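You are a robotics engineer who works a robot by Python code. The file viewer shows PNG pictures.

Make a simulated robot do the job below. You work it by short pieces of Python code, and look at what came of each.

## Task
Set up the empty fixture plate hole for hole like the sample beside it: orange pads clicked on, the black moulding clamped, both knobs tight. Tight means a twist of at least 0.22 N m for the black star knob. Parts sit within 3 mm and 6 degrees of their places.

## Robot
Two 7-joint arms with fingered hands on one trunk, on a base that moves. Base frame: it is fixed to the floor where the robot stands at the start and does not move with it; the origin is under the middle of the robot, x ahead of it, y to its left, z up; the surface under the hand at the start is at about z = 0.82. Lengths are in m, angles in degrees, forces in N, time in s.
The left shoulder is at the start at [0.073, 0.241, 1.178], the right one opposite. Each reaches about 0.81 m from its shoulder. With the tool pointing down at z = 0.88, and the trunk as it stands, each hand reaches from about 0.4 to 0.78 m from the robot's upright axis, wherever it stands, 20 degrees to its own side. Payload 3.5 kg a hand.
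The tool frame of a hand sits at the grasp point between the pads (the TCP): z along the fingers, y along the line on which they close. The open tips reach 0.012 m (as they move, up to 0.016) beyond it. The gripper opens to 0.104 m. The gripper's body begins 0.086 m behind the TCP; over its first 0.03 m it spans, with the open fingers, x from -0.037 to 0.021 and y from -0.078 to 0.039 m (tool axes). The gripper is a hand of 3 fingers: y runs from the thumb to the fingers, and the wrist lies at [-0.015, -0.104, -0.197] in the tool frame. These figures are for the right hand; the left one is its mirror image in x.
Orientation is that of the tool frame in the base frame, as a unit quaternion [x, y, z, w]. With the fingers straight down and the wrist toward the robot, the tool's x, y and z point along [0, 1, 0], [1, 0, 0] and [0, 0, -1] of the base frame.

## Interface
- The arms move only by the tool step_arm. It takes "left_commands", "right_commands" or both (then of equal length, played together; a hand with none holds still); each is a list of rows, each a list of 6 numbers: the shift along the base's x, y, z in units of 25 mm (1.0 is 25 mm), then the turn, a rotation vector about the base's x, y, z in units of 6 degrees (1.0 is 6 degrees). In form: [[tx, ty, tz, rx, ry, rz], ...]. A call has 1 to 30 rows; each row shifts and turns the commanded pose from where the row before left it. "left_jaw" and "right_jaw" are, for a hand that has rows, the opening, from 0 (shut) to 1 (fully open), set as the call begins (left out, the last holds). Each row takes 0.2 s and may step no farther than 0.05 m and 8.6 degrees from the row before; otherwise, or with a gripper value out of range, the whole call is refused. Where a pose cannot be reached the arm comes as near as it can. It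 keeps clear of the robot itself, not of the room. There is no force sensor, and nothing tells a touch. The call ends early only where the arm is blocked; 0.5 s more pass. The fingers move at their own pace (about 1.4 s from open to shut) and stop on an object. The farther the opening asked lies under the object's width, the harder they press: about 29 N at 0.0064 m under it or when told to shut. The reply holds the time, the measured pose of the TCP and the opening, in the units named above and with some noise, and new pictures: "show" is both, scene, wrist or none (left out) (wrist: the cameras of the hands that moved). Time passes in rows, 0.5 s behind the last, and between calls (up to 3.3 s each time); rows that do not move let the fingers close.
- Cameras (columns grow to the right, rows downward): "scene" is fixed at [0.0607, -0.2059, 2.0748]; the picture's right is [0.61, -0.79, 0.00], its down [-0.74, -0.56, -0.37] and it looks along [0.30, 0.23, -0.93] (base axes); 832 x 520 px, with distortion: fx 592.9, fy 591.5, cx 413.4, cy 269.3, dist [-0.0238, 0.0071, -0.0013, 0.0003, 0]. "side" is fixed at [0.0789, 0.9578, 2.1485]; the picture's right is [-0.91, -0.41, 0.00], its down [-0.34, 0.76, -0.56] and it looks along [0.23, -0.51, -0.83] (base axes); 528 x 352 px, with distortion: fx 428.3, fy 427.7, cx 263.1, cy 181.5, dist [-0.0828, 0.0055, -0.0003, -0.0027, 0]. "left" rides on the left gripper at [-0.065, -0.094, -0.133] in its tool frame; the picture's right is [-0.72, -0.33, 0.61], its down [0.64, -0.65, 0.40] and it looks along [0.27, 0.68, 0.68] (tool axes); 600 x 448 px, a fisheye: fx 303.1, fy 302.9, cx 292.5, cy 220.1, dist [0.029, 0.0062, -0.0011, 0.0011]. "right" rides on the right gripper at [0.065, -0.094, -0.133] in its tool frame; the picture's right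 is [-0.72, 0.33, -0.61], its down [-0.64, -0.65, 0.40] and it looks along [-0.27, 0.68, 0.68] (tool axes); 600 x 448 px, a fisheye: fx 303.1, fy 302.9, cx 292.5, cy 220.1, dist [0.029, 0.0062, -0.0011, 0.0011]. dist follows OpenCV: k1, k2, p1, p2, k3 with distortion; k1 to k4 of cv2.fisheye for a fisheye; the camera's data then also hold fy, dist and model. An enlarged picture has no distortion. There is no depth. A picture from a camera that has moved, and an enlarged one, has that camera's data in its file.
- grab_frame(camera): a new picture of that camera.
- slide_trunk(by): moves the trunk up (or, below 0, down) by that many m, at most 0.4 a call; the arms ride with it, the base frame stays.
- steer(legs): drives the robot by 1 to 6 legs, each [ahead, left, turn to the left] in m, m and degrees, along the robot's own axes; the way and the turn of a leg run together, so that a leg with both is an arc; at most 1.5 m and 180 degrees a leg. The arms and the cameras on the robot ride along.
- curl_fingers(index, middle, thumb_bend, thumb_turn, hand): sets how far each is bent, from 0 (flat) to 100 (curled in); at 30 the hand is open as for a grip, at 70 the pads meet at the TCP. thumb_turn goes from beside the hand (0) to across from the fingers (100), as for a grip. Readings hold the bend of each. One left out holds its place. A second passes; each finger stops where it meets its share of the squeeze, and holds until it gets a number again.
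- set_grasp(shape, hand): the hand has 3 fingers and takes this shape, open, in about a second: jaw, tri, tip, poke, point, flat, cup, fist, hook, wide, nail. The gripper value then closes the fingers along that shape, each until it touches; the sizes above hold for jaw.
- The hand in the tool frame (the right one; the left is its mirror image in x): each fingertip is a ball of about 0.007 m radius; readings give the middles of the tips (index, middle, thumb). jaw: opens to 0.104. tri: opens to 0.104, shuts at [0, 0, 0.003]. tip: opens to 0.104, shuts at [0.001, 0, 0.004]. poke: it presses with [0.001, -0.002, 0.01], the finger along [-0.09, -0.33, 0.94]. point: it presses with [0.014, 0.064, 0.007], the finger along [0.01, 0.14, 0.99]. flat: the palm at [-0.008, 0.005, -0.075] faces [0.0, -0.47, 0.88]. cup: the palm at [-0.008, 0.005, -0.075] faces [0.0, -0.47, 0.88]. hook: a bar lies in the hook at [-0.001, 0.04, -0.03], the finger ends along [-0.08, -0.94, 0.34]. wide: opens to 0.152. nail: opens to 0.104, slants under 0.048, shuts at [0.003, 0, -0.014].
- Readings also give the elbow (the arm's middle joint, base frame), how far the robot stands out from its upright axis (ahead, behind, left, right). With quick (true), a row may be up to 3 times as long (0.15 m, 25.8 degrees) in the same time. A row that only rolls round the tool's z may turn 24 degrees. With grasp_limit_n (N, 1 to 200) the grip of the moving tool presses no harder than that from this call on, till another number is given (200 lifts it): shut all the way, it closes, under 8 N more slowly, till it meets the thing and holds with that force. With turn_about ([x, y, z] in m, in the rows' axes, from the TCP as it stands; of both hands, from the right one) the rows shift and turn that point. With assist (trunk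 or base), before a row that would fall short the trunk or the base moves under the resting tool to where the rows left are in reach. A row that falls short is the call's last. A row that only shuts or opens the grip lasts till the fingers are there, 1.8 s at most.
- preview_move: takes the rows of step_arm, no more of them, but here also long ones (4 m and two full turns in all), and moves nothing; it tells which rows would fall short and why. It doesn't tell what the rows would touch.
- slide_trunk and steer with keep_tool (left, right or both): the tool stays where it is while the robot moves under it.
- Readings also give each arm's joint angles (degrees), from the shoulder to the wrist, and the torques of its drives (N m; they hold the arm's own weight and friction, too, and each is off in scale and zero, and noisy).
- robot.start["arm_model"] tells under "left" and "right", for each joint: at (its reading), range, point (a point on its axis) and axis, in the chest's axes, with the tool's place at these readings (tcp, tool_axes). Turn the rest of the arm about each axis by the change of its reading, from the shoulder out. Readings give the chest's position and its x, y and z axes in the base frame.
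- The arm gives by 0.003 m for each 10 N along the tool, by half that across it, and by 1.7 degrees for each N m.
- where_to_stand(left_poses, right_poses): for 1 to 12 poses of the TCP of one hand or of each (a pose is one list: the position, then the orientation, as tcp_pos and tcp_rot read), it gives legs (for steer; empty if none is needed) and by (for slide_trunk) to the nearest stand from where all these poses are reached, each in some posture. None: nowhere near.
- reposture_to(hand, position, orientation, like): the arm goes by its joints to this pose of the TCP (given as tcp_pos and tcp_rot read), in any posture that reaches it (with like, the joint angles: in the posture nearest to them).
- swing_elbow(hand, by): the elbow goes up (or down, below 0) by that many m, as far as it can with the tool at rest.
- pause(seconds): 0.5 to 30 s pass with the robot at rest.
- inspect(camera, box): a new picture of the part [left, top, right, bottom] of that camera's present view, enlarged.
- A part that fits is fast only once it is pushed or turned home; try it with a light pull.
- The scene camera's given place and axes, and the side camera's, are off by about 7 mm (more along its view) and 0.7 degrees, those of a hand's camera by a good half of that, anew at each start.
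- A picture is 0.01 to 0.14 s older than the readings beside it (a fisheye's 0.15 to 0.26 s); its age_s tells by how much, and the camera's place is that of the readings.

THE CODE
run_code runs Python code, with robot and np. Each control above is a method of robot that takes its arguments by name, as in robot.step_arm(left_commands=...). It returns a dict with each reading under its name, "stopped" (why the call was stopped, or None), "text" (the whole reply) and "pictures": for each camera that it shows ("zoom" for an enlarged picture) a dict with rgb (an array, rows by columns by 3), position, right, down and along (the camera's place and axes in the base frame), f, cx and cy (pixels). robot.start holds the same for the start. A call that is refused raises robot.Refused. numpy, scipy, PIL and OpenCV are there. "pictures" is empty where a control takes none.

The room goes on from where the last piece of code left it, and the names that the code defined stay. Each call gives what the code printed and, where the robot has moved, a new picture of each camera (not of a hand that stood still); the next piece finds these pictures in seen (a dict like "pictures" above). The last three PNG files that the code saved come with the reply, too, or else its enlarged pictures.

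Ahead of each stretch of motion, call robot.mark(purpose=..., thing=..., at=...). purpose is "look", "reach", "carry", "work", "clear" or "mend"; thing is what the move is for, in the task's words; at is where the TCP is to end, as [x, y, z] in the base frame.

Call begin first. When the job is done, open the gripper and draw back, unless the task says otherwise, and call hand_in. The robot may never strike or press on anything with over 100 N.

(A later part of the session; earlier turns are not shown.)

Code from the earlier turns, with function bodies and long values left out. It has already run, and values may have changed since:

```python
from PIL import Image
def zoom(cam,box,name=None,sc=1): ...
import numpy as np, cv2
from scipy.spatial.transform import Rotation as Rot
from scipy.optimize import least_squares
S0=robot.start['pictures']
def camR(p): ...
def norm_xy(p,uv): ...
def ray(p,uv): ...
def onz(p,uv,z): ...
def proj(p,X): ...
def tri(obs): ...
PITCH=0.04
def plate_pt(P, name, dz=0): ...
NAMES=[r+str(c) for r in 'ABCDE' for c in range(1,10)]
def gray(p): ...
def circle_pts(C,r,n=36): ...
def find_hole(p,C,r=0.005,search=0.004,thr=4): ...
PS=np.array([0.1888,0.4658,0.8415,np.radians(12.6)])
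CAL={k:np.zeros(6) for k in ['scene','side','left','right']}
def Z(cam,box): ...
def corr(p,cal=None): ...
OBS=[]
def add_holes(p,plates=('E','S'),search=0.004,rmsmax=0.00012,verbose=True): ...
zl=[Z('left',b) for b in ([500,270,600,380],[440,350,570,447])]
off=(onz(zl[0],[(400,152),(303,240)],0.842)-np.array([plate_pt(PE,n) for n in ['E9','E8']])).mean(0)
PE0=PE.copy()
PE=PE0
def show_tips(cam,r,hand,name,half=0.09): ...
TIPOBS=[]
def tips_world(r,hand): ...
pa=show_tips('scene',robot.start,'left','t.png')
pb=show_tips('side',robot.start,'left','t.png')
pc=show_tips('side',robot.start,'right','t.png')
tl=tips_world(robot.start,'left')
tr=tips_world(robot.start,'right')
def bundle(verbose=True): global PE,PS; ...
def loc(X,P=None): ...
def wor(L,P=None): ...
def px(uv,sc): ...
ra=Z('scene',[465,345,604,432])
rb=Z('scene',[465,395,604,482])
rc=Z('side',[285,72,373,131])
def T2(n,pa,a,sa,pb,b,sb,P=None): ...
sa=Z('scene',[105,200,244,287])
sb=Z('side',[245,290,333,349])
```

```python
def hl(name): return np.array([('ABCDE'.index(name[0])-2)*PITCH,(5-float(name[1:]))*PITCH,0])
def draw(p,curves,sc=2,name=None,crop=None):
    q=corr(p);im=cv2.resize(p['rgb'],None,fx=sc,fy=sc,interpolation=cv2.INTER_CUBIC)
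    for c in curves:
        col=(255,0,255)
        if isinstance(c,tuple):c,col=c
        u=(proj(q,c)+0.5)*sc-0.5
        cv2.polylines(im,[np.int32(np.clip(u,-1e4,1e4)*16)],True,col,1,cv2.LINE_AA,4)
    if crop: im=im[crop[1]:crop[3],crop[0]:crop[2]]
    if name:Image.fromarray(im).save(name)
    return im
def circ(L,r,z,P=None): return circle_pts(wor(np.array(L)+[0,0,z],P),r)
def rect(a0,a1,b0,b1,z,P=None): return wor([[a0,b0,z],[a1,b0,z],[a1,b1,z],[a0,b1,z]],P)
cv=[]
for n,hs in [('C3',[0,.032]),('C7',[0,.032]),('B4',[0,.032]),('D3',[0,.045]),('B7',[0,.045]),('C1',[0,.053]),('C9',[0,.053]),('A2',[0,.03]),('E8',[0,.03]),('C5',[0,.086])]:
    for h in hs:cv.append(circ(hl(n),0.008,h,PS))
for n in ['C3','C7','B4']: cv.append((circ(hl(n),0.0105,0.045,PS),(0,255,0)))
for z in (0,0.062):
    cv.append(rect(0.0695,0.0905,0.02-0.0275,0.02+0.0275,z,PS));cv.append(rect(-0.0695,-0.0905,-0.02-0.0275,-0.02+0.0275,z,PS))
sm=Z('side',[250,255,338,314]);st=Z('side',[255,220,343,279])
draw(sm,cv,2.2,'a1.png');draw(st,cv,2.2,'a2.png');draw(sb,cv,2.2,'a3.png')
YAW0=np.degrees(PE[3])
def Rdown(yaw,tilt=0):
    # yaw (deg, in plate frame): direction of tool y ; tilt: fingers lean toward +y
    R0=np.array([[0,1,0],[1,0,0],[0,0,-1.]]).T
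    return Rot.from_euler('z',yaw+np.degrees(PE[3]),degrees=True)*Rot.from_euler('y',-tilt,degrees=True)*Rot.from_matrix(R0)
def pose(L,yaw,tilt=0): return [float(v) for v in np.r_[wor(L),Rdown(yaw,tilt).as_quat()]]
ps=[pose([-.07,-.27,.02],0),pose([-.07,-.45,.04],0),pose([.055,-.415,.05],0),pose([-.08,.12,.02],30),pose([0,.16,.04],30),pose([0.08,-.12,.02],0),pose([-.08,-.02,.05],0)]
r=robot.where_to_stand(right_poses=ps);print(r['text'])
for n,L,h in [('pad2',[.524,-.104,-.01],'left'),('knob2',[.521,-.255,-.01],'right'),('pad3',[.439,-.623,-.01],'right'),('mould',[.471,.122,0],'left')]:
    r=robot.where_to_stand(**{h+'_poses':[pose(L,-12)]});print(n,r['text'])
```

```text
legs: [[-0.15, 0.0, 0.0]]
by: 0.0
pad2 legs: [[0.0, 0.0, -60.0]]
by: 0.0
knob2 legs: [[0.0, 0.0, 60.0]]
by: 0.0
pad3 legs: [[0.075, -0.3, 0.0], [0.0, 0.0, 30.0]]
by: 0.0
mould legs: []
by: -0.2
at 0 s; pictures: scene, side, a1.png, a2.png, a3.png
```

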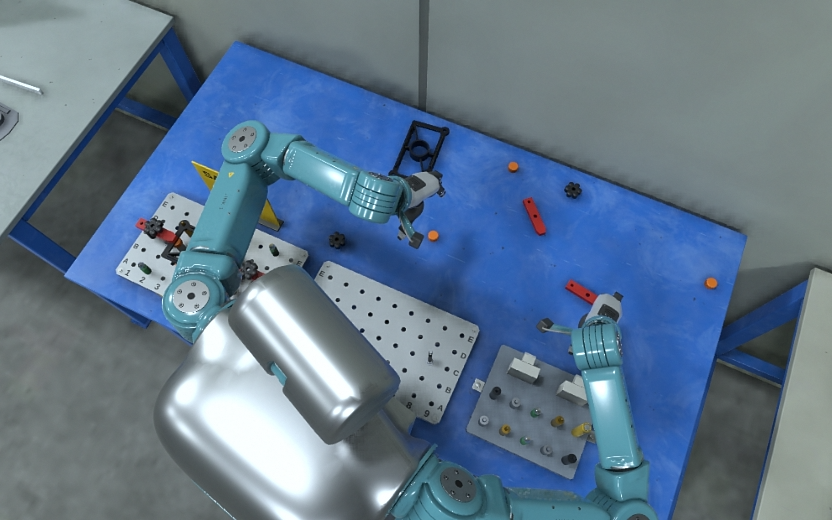

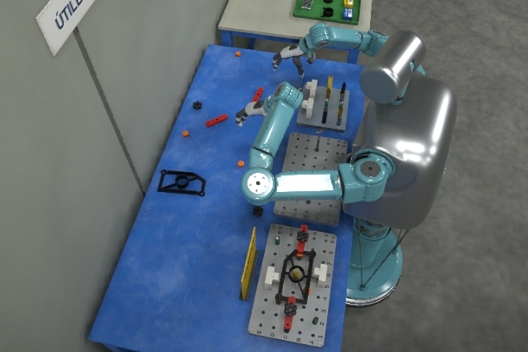

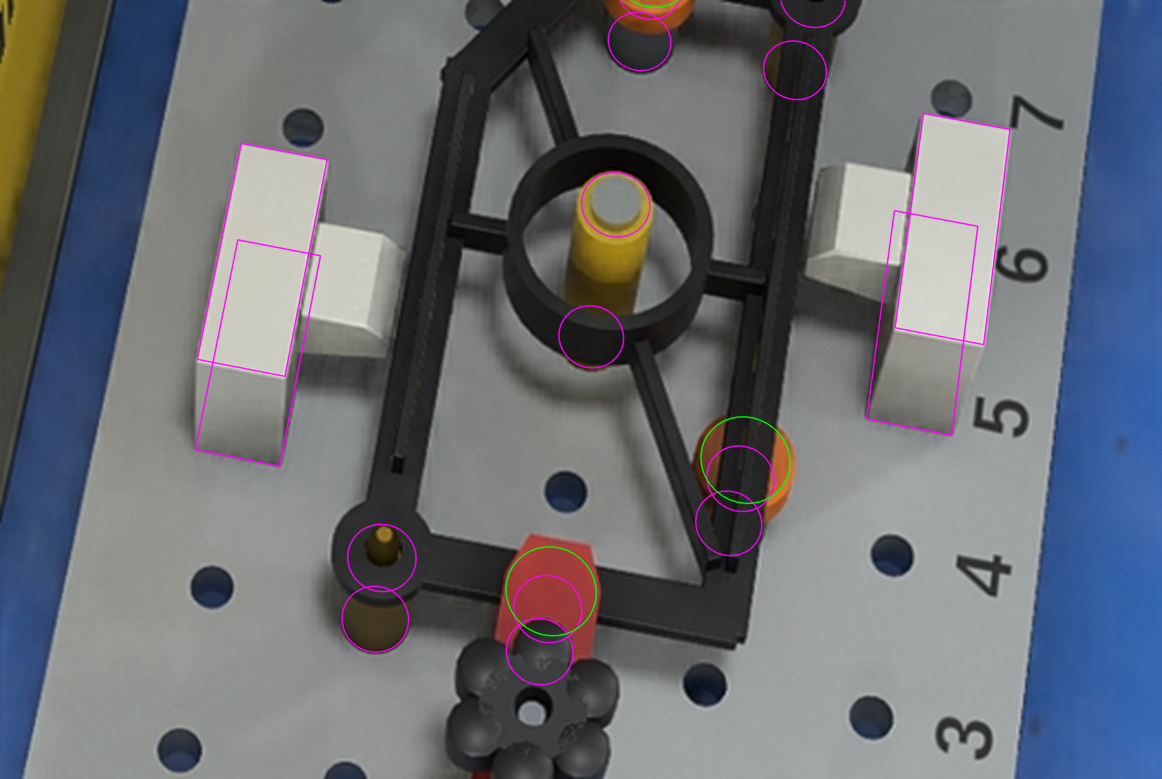

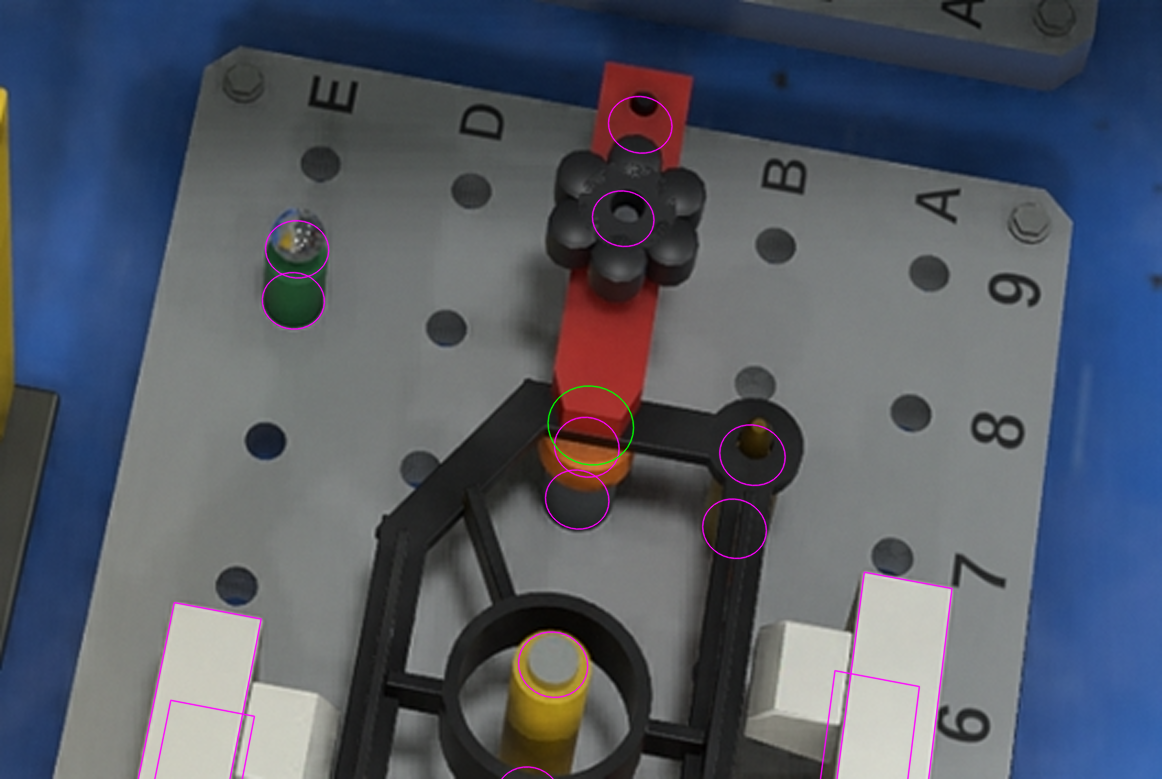

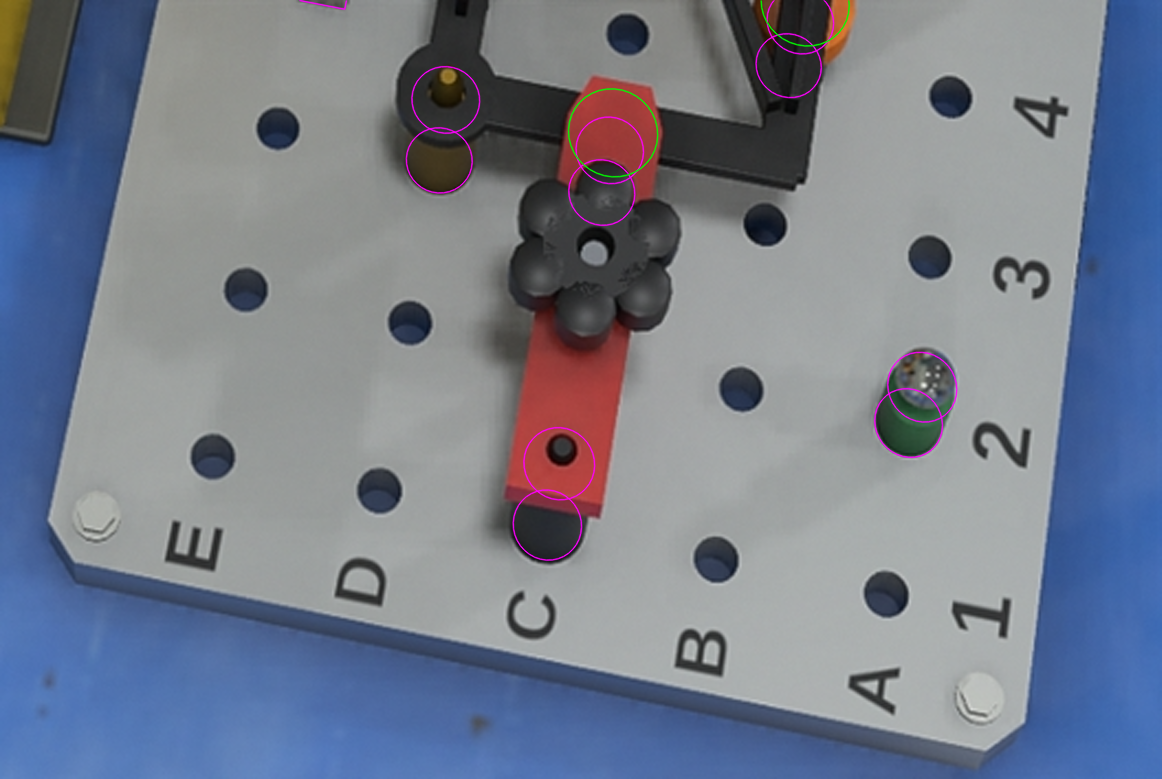

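```python
AM=robot.start['arm_model']
def fk(hand,q):
    m=AM[hand];R=np.eye(3);t=np.zeros(3);pts=[];axs=[]
    for i in range(7):
        a=np.array(m['axis'][i]);a=a/np.linalg.norm(a);p=np.array(m['point'][i])
        pts.append(R@p+t);axs.append(R@a)
        th=np.radians(q[i]-m['at'][i]);K=np.array([[0,-a[2],a[1]],[a[2],0,-a[0]],[-a[1],a[0],0]])
        Ri=np.eye(3)+np.sin(th)*K+(1-np.cos(th))*K@K
        t=R@(p-Ri@p)+t;R=R@Ri
    return R@np.array(m['tcp'])+t,R@np.array(m['tool_axes']).T,np.array(pts),np.array(axs)
def chest_of(r): return np.array(r['chest position']),np.array(r['chest axes']).T
def ik(hand,T,R,chest,q0,it=80,w=0.03):
    cp,cR=chest;Tc=cR.T@(T-cp);Rc=cR.T@R
    rg=np.array(AM[hand]['range']);q=np.array(q0,float);mid=rg.mean(1);half=(rg[:,1]-rg[:,0])/2
    for k in range(it):
        t,Rr,pts,axs=fk(hand,q)
        e=np.r_[Tc-t,0.3*Rot.from_matrix(Rc@Rr.T).as_rotvec()]
        J=np.r_[np.cross(axs,t-pts).T,0.3*axs.T]
        Ji=J.T@np.linalg.inv(J@J.T+1e-4*np.eye(6))
        u=(q-mid)/half;g=-u**5*(w*10 if k<it-15 else 0)
        dq=Ji@e+(np.eye(7)-Ji@J)@g
        dq*=min(1,0.3/max(1e-9,np.abs(dq).max()))
        q=np.clip(q+np.degrees(dq),rg[:,0],rg[:,1])
    t,Rr,pts,axs=fk(hand,q)
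    err=np.linalg.norm(np.r_[Tc-t,0.3*Rot.from_matrix(Rc@Rr.T).as_rotvec()])
    return q,err,np.min(np.minimum(q-rg[:,0],rg[:,1]-q)),pts@cR.T+cp
CH0=chest_of(robot.start)
def chest_at(a,b,head,dz=0):
    # base at plate-local (a,b), heading in plate frame
    x,y,h=robot.start['robot x, y, heading']
    Rz=Rot.from_euler('z',head+np.degrees(PE[3])-h,degrees=True).as_matrix()
    B=wor([a,b,0]);B[2]=0
    return Rz@(CH0[0]-[x,y,0])+B+[0,0,dz],Rz@CH0[1]
print(loc(np.array([0.0047,-0.0013,0])))
QR=robot.start['right_joint angles'];QL=robot.start['left_joint angles']
def scan(hand,L,ch,yaws,tilt=0):
    out=[]
    for y in yaws:
        q,e,m,pts=ik(hand,wor(L),Rdown(y,tilt).as_matrix(),ch,QR if hand=='right' else QL,it=50)
        out.append('%3d'%m if e<0.002 else '  .')
    return ' '.join(out)
yaws=list(range(-105,166,15))
for st_ in [(-.48,-.03,0),(-.44,0,0),(-.46,-.02,-12)]:
    ch=chest_at(*st_);print(st_,'\n       ',' '.join('%3d'%y for y in yaws))
    for n,L in [('r70-270',[-.07,-.27,.025]),('r70-450',[-.07,-.45,.04]),('r10-450',[-.01,-.45,.07]),('blk1   ',[.055,-.305,.05]),('blk2   ',[.055,-.415,.05]),('A2     ',[-.08,.12,.025]),('C1     ',[0,.16,.04]),('D3     ',[.04,.08,.04]),('E45    ',[.08,.02,.05]),('A56    ',[-.08,-.02,.05]),('C8     ',[0,-.12,.08]),('C2     ',[0,.12,.08])]:
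        print(n,scan('right',L,ch,yaws))
```

```text
[-0.2712  0.0017 -0.8408]
(-0.48, -0.03, 0) 
        -105 -90 -75 -60 -45 -30 -15   0  15  30  45  60  75  90 105 120 135 150 165
r70-270   .   0   5   5   6   8   6   6   8  12  17  23  30  36  36  30  24  20  16
r70-450   4   5   9  16  14  14  16  20  25  31  38  45  41  30  22  16  12   9   7
r10-450   6   7  11  17  25  24  26  29  35  41  49  41  31  23  16  10   5   2   1
blk1      7   9  10  12  17  24  32  33  36  41  48  47  39  31  24  16   9   2   .
blk2      7   9  12  18  25  35  38  41  46  53  49  40  31  22  13   .   .   .   .
A2        .   .   .   .   .   .   4   9  15  19  23  25  26  25  22  17  11   2   .
C1        .   .   .   .   .   .   .   1   6  11  14  15  14  10   2   .   .   .   .
D3        .   .   .   .   .   4  10  16  21  24  26  26  25  21  14   .   .   .   .
E45       .   .   .   .   7  14  20  25  29  32  33  33  30  25  16   .   .   .   .
A56       .   .   0   8  13  14  15  17  20  19  21  24  29  35  43  39  33  27  21
C8        .   7  14  15  16  17  20  24  23  25  28  34  41  42  36  29  23  16  10
C2        .   .   .   .   .   .   4  10  15  19  22  23  22  20  15   6   .   .   .
(-0.44, 0, 0) 
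        -105 -90 -75 -60 -45 -30 -15   0  15  30  45  60  75  90 105 120 135 150 165
r70-270   .   .   2   2   3   0   .   0   2   6  12  18  24  29  35  30  25  21  17
r70-450   2   6  13  11  10  11  13  18  24  30  37  33  35  33  22  16  11   8   6
r10-450   4   6  11  20  19  19  22  26  32  39  46  45  32  23  16  10   6   3   2
blk1      8   9   9  11  16  24  23  25  28  33  40  48  40  32  25  18  13   8   5
blk2      7   9  12  18  27  30  32  35  40  47  51  41  31  23  15   9   3   0   0
A2        .   .   .   .   .   2   7  11  17  24  28  31  32  31  29  26  21  16   9
C1        .   .   .   .   .   .   2   8  13  18  21  22  22  21  17  11   0   .   .
D3        .   .   .   1   7  12  17  23  28  32  34  35  34  31  27  21  13   .   .
E45       .   .   4   8  11  15  20  26  34  40  41  42  40  37  32  25  14   .   .
A56       .   .   .   .   8  12  13  12   9   8  10  13  18  24  30  37  35  30  25
C8        .   .   7  15  14  15  15  13  12  14  18  23  30  37  37  31  25  20  15
C2        .   .   .   .   .   4   9  15  21  25  28  30  30  28  25  20  14   4   .
(-0.46, -0.02, -12) 
        -105 -90 -75 -60 -45 -30 -15   0  15  30  45  60  75  90 105 120 135 150 165
r70-270   .   6   8   8   8  14  12  13  15  19  24  30  37  40  34  28  22  18  14
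r70-450   7   8  10  17  21  20  22  26  31  37  45  42  34  26  20  14  10   7   5
r10-450   9  11  13  18  26  31  33  36  42  49  45  37  29  21  13   6   0   .   .
blk1      4   8  10  14  19  26  34  41  44  49  50  44  37  29  20   9   .   .   .
blk2      4   8  13  19  26  35  43  49  53  51  45  37  28  18   .   .   .   .   .
A2        .   .   .   .   .   .   .   0   5   9  12  14  14  12   9   3   .   .   .
C1        .   .   .   .   .   .   .   .   .   .   1   1   .   .   .   .   .   .   .
D3        .   .   .   .   .   .   .   3   8  11  13  13  10   4   .   .   .   .   .
E45       .   .   .   .   .   0   6  12  16  18  19  18  14   5   .   .   .   .   .
A56       .   .   0   3   7  12  16  19  26  25  27  31  36  37  34  30  25  19  13
C8        6  10  13  15  17  19  23  28  30  32  36  42  46  41  34  27  19  12   5
C2        .   .   .   .   .   .   .   .   2   6   9  10   8   5   .   .   .   .   .
at 0 s; pictures: none, as the robot has not moved
```

```python
LAST=robot.start
def keep(r):
    global LAST
    LAST=r
    if r.get('stopped'):print('STOPPED',r['stopped'])
    return r
def leg_to(a,b,head):
    x,y,h=LAST['robot x, y, heading'];B=wor([a,b,0])[:2]
    th=head+np.degrees(PE[3])-h;t=np.radians(h+th/2);d=B-[x,y]
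    k=1/np.sinc(np.radians(th)/2/np.pi)
    return [float(k*(np.cos(t)*d[0]+np.sin(t)*d[1])),float(k*(-np.sin(t)*d[0]+np.cos(t)*d[1])),float(th)]
lg=leg_to(-0.45,0.0,0);print(lg)
robot.mark(purpose='reach',thing='pins in the rack',at=[float(v) for v in wor([0.052,-0.279,0.14])])
r=keep(robot.steer(legs=[lg]));print(r['text'])
```

```text
[-0.1778956184607594, -0.021141778512479722, 12.495028252951839]
clock: 1.9
left_tcp_pos: [0.2675, 0.1591, 1.061]
left_tcp_rot: [0.624, 0.781, 0.0, 0.001]
left_gripper_width: 0.1035
left_shape: jaw
left_bend: [30.0, 30.0, 30.0, 97.0]
left_fingertips: [[-0.0057, 0.0582, 0.0029], [0.0112, 0.0585, 0.0038], [-0.0004, -0.0587, 0.0019]]
left_joint angles: [93.1, 31.6, -67.3, 122.3, 58.2, -105.8, 78.9]
left_joint torques: [12.91, 0.64, 5.94, -0.89, -0.48, 0.25, 0.05]
left_elbow: [0.0802, 0.3995, 1.1618]
right_tcp_pos: [0.3842, -0.2024, 0.9795]
right_tcp_rot: [0.625, 0.781, 0.001, 0.0]
right_gripper_width: 0.1038
right_shape: jaw
right_bend: [30.0, 30.0, 30.0, 97.0]
right_fingertips: [[0.0056, 0.0585, 0.0034], [-0.0103, 0.0594, 0.0037], [0.0004, -0.0587, 0.0021]]
right_joint angles: [55.4, 55.6, -36.7, 121.4, 49.0, -89.6, 45.8]
right_joint torques: [9.66, 4.18, 3.14, 1.77, -0.28, 0.31, -0.19]
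right_elbow: [0.1508, -0.4595, 1.07]
trunk travel left (down, up): [-0.275, 0.479]
robot x, y, heading: [-0.1736, -0.0405, 12.7]
stands out: [0.584, 0.24, 0.445, 0.556]
chest position: [-0.1205, -0.0284, 1.1823]
chest axes: [[0.9651, 0.2156, -0.1487], [-0.218, 0.9759, 0.0], [0.1451, 0.0324, 0.9889]]
at 2 s; pictures: scene, right, left, side
```

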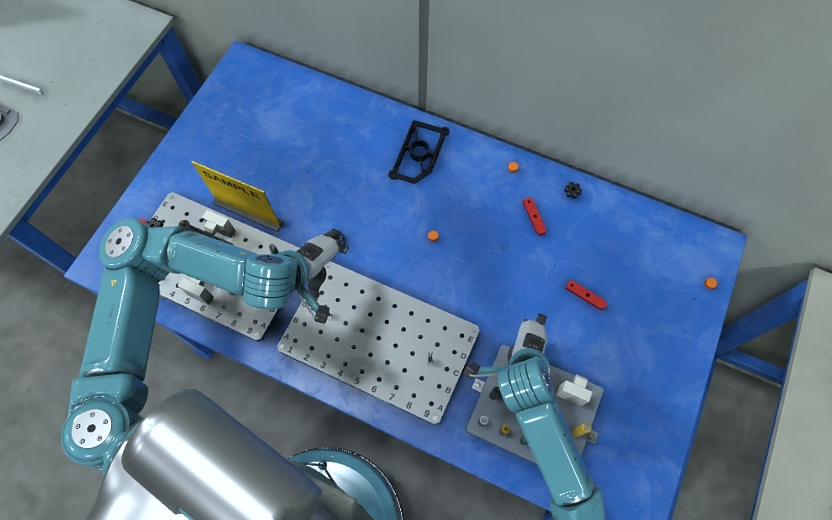

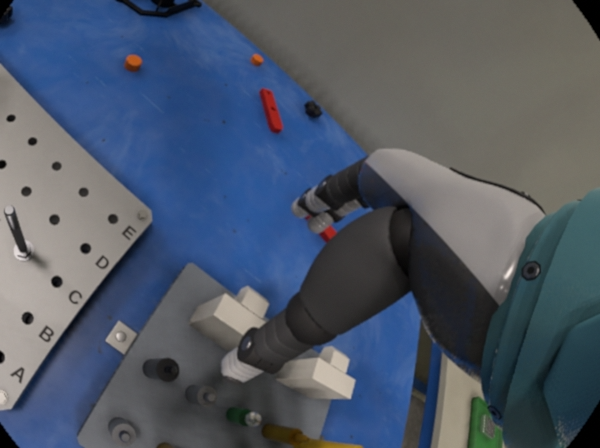

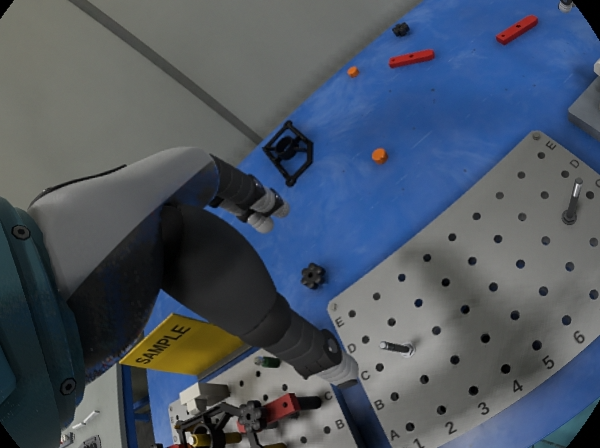

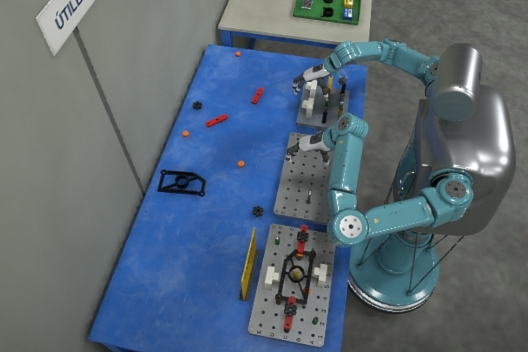

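```python
def G(cam):
    r=robot.grab_frame(camera=cam);p=r['pictures'][cam];p['cam']=cam;return p
def Zat(cam,X,half,full=None):
    full=G(cam) if full is None else full
    c=proj(corr(full),X)[0];H,W=full['rgb'].shape[:2]
    hw=half;hh=half*(H/W if cam in('scene','side') else 1)
    l=np.clip(c[0]-hw,0,W-2*hw);t=np.clip(c[1]-hh,0,H-2*hh)
    return Z(cam,[l,t,l+2*hw,t+2*hh])
fl=G('left');fr=G('right')
for n in ['D2','B3','D5','B6','D8']:
    add_holes(Zat('left',wor(hl(n)),55,fl),plates=('E',),rmsmax=0.00015)
for n in ['D8','B9','E7']:
    p=Zat('right',wor(hl(n)),55,fr);add_holes(p,plates=('E',),search=0.005,rmsmax=0.00015)
draw(p,[circ(hl(n),0.0052,0) for n in NAMES],1.5,'a1.png')
for n in ['B2','B5']: add_holes(Zat('scene',wor(hl(n)),70),plates=('E',),verbose=False)
for n in ['C3','C6']: add_holes(Zat('side',wor(hl(n)),44),plates=('E',),verbose=False)
bundle()
p=Z('left',[170,350,330,447]);draw(p,[],1.6,'a2.png')
p=Z('scene',[140,200,279,337]);draw(p,[],1.5,'a3.png')
```

```text
left [('EC1', [-0.4, -0.5]), ('EC3', [-0.4, -0.2]), ('ED1', [-0.5, -0.5]), ('ED2', [-0.5, -0.4]), ('ED3', [-0.5, -0.3]), ('ED4', [-0.5, -0.1]), ('EE1', [-0.7, -0.5]), ('EE2', [-0.7, -0.4]), ('EE3', [-0.6, -0.3])]
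left [('EA1', [-0.1, -0.4]), ('EA2', [-0.1, -0.3]), ('EA3', [-0.1, -0.2]), ('EA4', [-0.1, -0.1]), ('EB2', [-0.2, -0.3]), ('EB3', [-0.2, -0.2]), ('EB4', [-0.2, -0.1]), ('EB5', [-0.2, 0.0]), ('EC3', [-0.3, -0.2]), ('EC4', [-0.3, -0.1])]
left [('EB5', [-0.2, 0.0]), ('EC3', [-0.3, -0.2]), ('EC4', [-0.3, -0.1]), ('EC5', [-0.3, 0.0]), ('EC6', [-0.4, 0.2]), ('ED4', [-0.5, -0.1]), ('ED5', [-0.5, 0.1]), ('ED6', [-0.5, 0.2]), ('ED7', [-0.5, 0.3]), ('EE4', [-0.6, -0.1]), ('EE5', [-0.6, 0.1]), ('EE6', [-0.6, 0.2])]
left [('EA4', [-0.1, -0.0]), ('EA5', [-0.1, 0.0]), ('EA6', [-0.1, 0.2]), ('EA7', [-0.1, 0.3]), ('EB5', [-0.2, 0.0]), ('EB6', [-0.2, 0.2]), ('EB7', [-0.2, 0.3]), ('EB8', [-0.2, 0.4]), ('EC6', [-0.3, 0.2]), ('EC7', [-0.3, 0.3]), ('ED6', [-0.5, 0.2]), ('ED7', [-0.5, 0.3])]
left [('EB7', [-0.2, 0.3]), ('EB8', [-0.2, 0.4]), ('EC6', [-0.3, 0.2]), ('EC7', [-0.3, 0.3]), ('EC9', [-0.3, 0.5]), ('ED6', [-0.4, 0.2]), ('ED7', [-0.4, 0.3]), ('ED8', [-0.4, 0.4]), ('ED9', [-0.4, 0.6]), ('EE7', [-0.6, 0.3]), ('EE8', [-0.6, 0.5]), ('EE9', [-0.6, 0.6])]
right [('EC9', [1.2, 0.7]), ('ED7', [0.2, -1.1]), ('ED8', [0.2, -0.1]), ('ED9', [0.3, 0.8]), ('EE7', [-0.7, -1.0]), ('EE8', [-0.6, -0.1])]
right [('EB9', [2.1, 0.7]), ('EC9', [1.2, 0.7]), ('ED9', [0.3, 0.8])]
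right [('ED7', [0.2, -1.1]), ('ED8', [0.3, -0.1]), ('EE5', [-0.8, -2.9]), ('EE6', [-0.8, -1.9]), ('EE7', [-0.7, -1.0]), ('EE8', [-0.6, -0.0])]
scene [-4.67  9.09 -5.81] [-0.07 -0.01  0.16] sd [1.1 1.1 1.1]
side [-2.64 -2.56 -1.43] [-0.15  0.42  0.21] sd [2.3 0.8 1.3]
left [-0.43 -0.14 -0.95] [ 0.37 -0.06 -0.39] sd [1.1 0.7 1. ]
right [ 4.11  0.58 -4.27] [-0.21  0.02  0.27] sd [0.9 1.1 1.2]
PE [0.2702 0.055  0.8401 0.2167] 12.417510901851307 sd [0.7756 0.8812 1.0989 1.8483] PS [0.1799 0.4652 0.8401 0.2166] 12.410526702952055
rms mm 0.06578479705439137 n 274
   left [0.3777 0.0337 1.1937] [0.24 0.22 0.3 ] [ 0.   -0.01 -0.03]
   left [0.1889 0.0752 1.1931] [-0.25 -0.22 -0.31] [0.01 0.01 0.02]
   right [ 0.2784 -0.1601  1.113 ] [ 0.04  0.01 -0.04] [-0.01  0.    0.01]
at 2 s; pictures: a1.png, a2.png, a3.png
```

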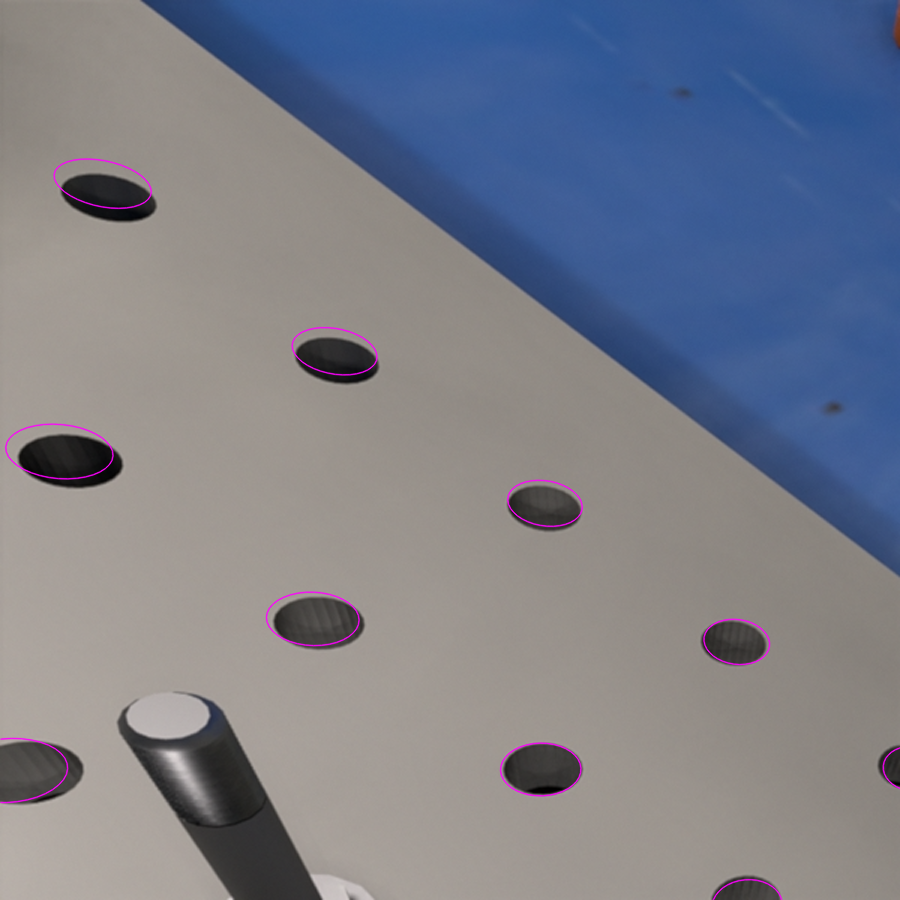

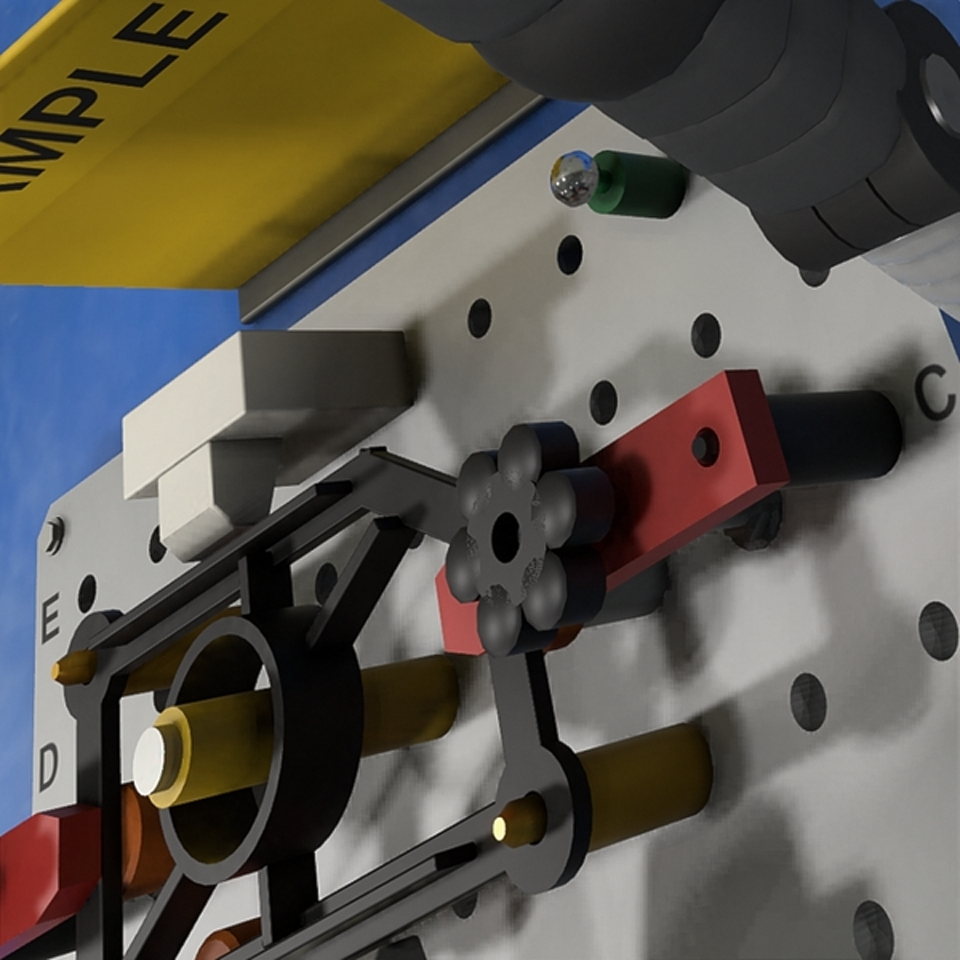

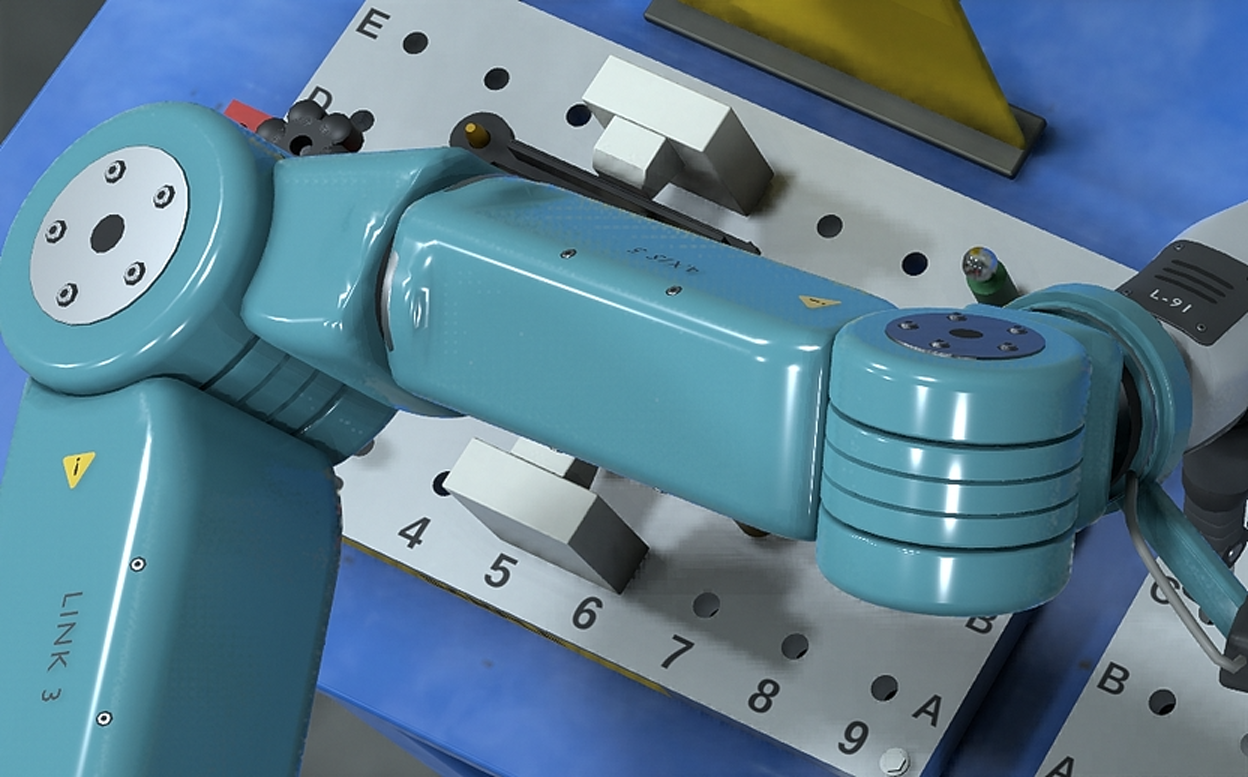

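```python
def tcp(hand,r=None):
    r=LAST if r is None else r
    return np.array(r[hand+'_tcp_pos']),Rot.from_quat(r[hand+'_tcp_rot'])
def yawof(R):
    y=R.as_matrix()[:,1];return (np.degrees(np.arctan2(y[1],y[0])-PE[3])+180)%360-180
def status(hand='right'):
    T,R=tcp(hand);z=R.as_matrix()[:,2];c,s=np.cos(PE[3]),np.sin(PE[3])
    print(hand,'loc',(loc(T)*1000).round(1),'yaw %.1f'%yawof(R),'lean',np.degrees([c*z[0]+s*z[1],-s*z[0]+c*z[1]]).round(2),'w',LAST[hand+'_gripper_width'],'bend',LAST[hand+'_bend'],'\n   q',LAST[hand+'_joint angles'],'tau',LAST[hand+'_joint torques'],'\n   tips',(np.array(LAST[hand+'_fingertips'])*1000).round(1).tolist(),'t',LAST['clock'])
def plan(T0,R0,wps,vmax=0.04,wmax=8.0,acc=0.012,vend=0.004,v0=0.006):
    """wps: list of (world pos, Rot or None, blend radius[, vmax]); returns poses per row"""
    P=[np.array(T0)];Rs=[R0];B=[0];V=[]
    for w in wps:
        P.append(np.array(w[0],float));Rs.append(w[1] if w[1] is not None else Rs[-1]);B.append(w[2] if len(w)>2 else 0);V.append(w[3] if len(w)>3 else vmax)
    k=vmax/np.radians(wmax)
    # 6-d coordinates: position + accumulated rotation vector (small tilts assumed)
    rv=[np.zeros(3)]
    for i in range(1,len(P)): rv.append(rv[-1]+(Rs[i]*Rs[i-1].inv()).as_rotvec())
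    def at(i,u): return P[i]+(P[i+1]-P[i])*u,Rot.from_rotvec((rv[i+1]-rv[i])*u)*Rs[i]
    Ls=[max(np.linalg.norm(P[i+1]-P[i]),k*np.linalg.norm(rv[i+1]-rv[i]),1e-6) for i in range(len(P)-1)]
    pts=[];n=len(Ls)
    for i in range(n):
        u0=min(B[i]/Ls[i],0.5) if i>0 else 0;u1=1-min(B[i+1]/Ls[i],0.5) if i<n-1 else 1
        for u in np.linspace(u0,u1,max(2,int((u1-u0)*Ls[i]/0.001)+2)):pts.append(at(i,u)+(V[i],))
        if i<n-1 and B[i+1]>0:
            un=min(B[i+1]/Ls[i+1],0.5)
            for t in np.linspace(0,1,60)[1:-1]:
                pa,Ra=at(i,u1+(1-u1)*t);pb,Rb=at(i+1,un*t)
                pts.append((pa+(pb-pa)*t,Rot.from_rotvec((Rb*Ra.inv()).as_rotvec()*t)*Ra,V[i]+(V[i+1]-V[i])*t))
    X=np.array([p[0] for p in pts]);RR=Rot.concatenate([p[1] for p in pts]);vv=np.array([p[2] for p in pts])
    ds=np.maximum(np.linalg.norm(np.diff(X,axis=0),axis=1),k*(RR[1:]*RR[:-1].inv()).magnitude())+1e-9
    v=vv.copy();v[0]=min(v[0],v0);v[-1]=min(v[-1],vend)
    for i in range(len(ds)):v[i+1]=min(v[i+1],np.sqrt(v[i]**2+2*acc*ds[i]))
    for i in range(len(ds))[::-1]:v[i]=min(v[i],np.sqrt(v[i+1]**2+2*acc*ds[i]))
    t=np.r_[0,np.cumsum(ds/((v[1:]+v[:-1])/2))];N=max(1,int(np.ceil(t[-1]-1e-6)))
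    out=[]
    for tt in np.linspace(0,t[-1],N+1)[1:]:
        j=min(np.searchsorted(t,tt,side='right')-1,len(t)-2);u=(tt-t[j])/(t[j+1]-t[j])
        out.append((X[j]+(X[j+1]-X[j])*u,Rot.from_rotvec((RR[j+1]*RR[j].inv()).as_rotvec()*u)*RR[j]))
    return out
def rows_of(T0,R0,poses):
    rows=[]
    for T,R in poses:
        rows.append([float(v) for v in np.r_[(T-T0)/0.025,np.degrees((R*R0.inv()).as_rotvec())/6]]);T0,R0=T,R
    return rows
def mkrows(hand,wps,**kw):
    T0,R0=tcp(hand);return rows_of(T0,R0,plan(T0,R0,wps,**kw))
def run(hand,rows,jaw=None,**kw):
    for i in range(0,len(rows),30):
        a={hand+'_commands':rows[i:i+30]}
        if jaw is not None and i==0:a[hand+'_jaw']=float(jaw)
        r=keep(robot.step_arm(**a,**kw))
        if r.get('stopped'):break
    return r
def go(hand,wps,jaw=None,grasp_limit_n=None,**kw):
    ex={} if grasp_limit_n is None else dict(grasp_limit_n=grasp_limit_n)
    return run(hand,mkrows(hand,wps,**kw),jaw,**ex)
def mark(purpose,thing,L): robot.mark(purpose=purpose,thing=thing,at=[float(v) for v in wor(L)])
ch=chest_of(LAST)
for L in ([-.15,.42,.16],[-.13,.38,.16],[-.15,.46,.16]):
    print(L,scan('left',L,ch,[-75,-60,-45,-30,-15,0]))
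rl=mkrows('left',[(wor([-.14,.44,.17]),Rdown(-45))])
rr=mkrows('right',[(wor([-.010,-.270,.105]),Rdown(30))])
print(len(rl),len(rr))
print(robot.preview_move(left_commands=rl)['text']);print(robot.preview_move(right_commands=rr)['text'])
status('right')
```

```text
[-0.15, 0.42, 0.16]  28  22  17  10   4   .
[-0.13, 0.38, 0.16]  23  18  12   6   0   .
[-0.15, 0.46, 0.16]  34  31  25  18  12   6
12 7
every row is in reach
left fingertips at the last pose, as now bent (base frame): [[0.084, 0.418, 1.007], [0.094, 0.432, 1.006], [-0.011, 0.487, 1.008]]
every row is in reach
right fingertips at the last pose, as now bent (base frame): [[0.357, -0.168, 0.943], [0.37, -0.18, 0.942], [0.275, -0.251, 0.944]]
right loc [  56.  -275.9  139.4] yaw 0.2 lean [0.09 0.07] w 0.1038 bend [30.0, 30.0, 30.0, 97.0] 
   q [55.4, 55.6, -36.7, 121.4, 49.0, -89.6, 45.8] tau [9.66, 4.18, 3.14, 1.77, -0.28, 0.31, -0.19] 
   tips [[5.6, 58.5, 3.4], [-10.3, 59.4, 3.7], [0.4, -58.7, 2.1]] t 1.9
at 2 s; pictures: scene, side
```

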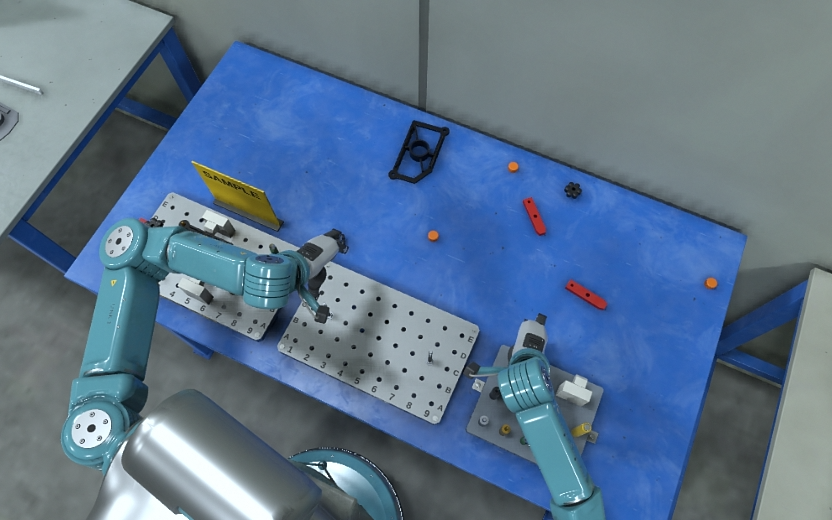

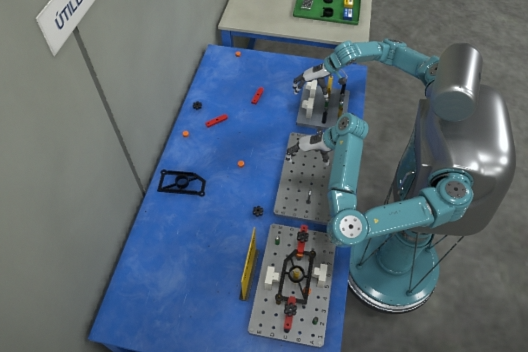

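```python
def resample(rows,N):
    c=np.vstack([np.zeros(6),np.cumsum(rows,0)]);t=np.linspace(0,len(rows),N+1)
    c2=np.stack([np.interp(t,np.arange(len(rows)+1),c[:,i]) for i in range(6)],1)
    return np.diff(c2,axis=0).tolist()
def tcp_for(L,R,off): return wor(L)-R.apply(off)
R=Rdown(30)
rl=mkrows('left',[(wor([-.15,.44,.17]),Rdown(-50))])
rr=resample(mkrows('right',[(tcp_for([-.010,-.270,.088],R,[-0.002,0,0]),R)]),len(rl))
mark('reach','black pin',[-.010,-.270,.088])
r=keep(robot.step_arm(left_commands=rl,right_commands=rr,right_jaw=0.3))
status('right');status('left')
T,R=tcp('right')
def overlay_tips(hand,p):
    cs=[]
    for t in tips_world(LAST,hand):
        d=t-p['position'];d/=np.linalg.norm(d);u=np.cross(d,[0,0,1]);u/=np.linalg.norm(u);v=np.cross(d,u);a=np.linspace(0,2*np.pi,36)
        cs.append((t+0.007*(np.cos(a)[:,None]*u+np.sin(a)[:,None]*v),(255,0,0)))
    return cs
B1=[-.010,-.270,0]
cv=[circ(B1,.008,-.002),circ(B1,.008,.051),circ(B1,.003,.064)]
p=Zat('side',T+[0,0,0.02],44);draw(p,cv+overlay_tips('right',p),2.2,'a1.png')
p=Zat('right',T-[0,0,0.02],100);draw(p,cv+overlay_tips('right',p),1.6,'a2.png')
p=Zat('left',T,50);draw(p,cv+overlay_tips('right',p),1.6,'a3.png')
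```

```text
right loc [ -11.5 -268.5   89.4] yaw 30.0 lean [ 0.09 -0.07] w 0.0306 bend [58.0, 58.0, 58.0, 100.0] 
   q [38.8, 71.5, -33.7, 128.5, 64.3, -63.0, 19.6] tau [6.95, 6.03, 3.3, 1.38, -0.1, 0.54, -0.22] 
   tips [[5.7, 22.1, 3.7], [-11.1, 22.5, 4.4], [-0.1, -22.9, 3.0]] t 5.0
left loc [-150.6  439.9  170.2] yaw -50.0 lean [0.08 0.14] w 0.1035 bend [30.0, 30.0, 30.0, 97.0] 
   q [83.4, 116.6, -74.6, 120.7, 125.3, -63.2, -52.7] tau [0.87, 3.72, 5.99, -0.86, 0.41, 0.43, 0.11] 
   tips [[-5.7, 58.2, 2.9], [11.2, 58.5, 3.8], [-0.4, -58.7, 1.9]] t 5.0
at 5 s; pictures: scene, right, left, side, a1.png, a2.png, a3.png
```

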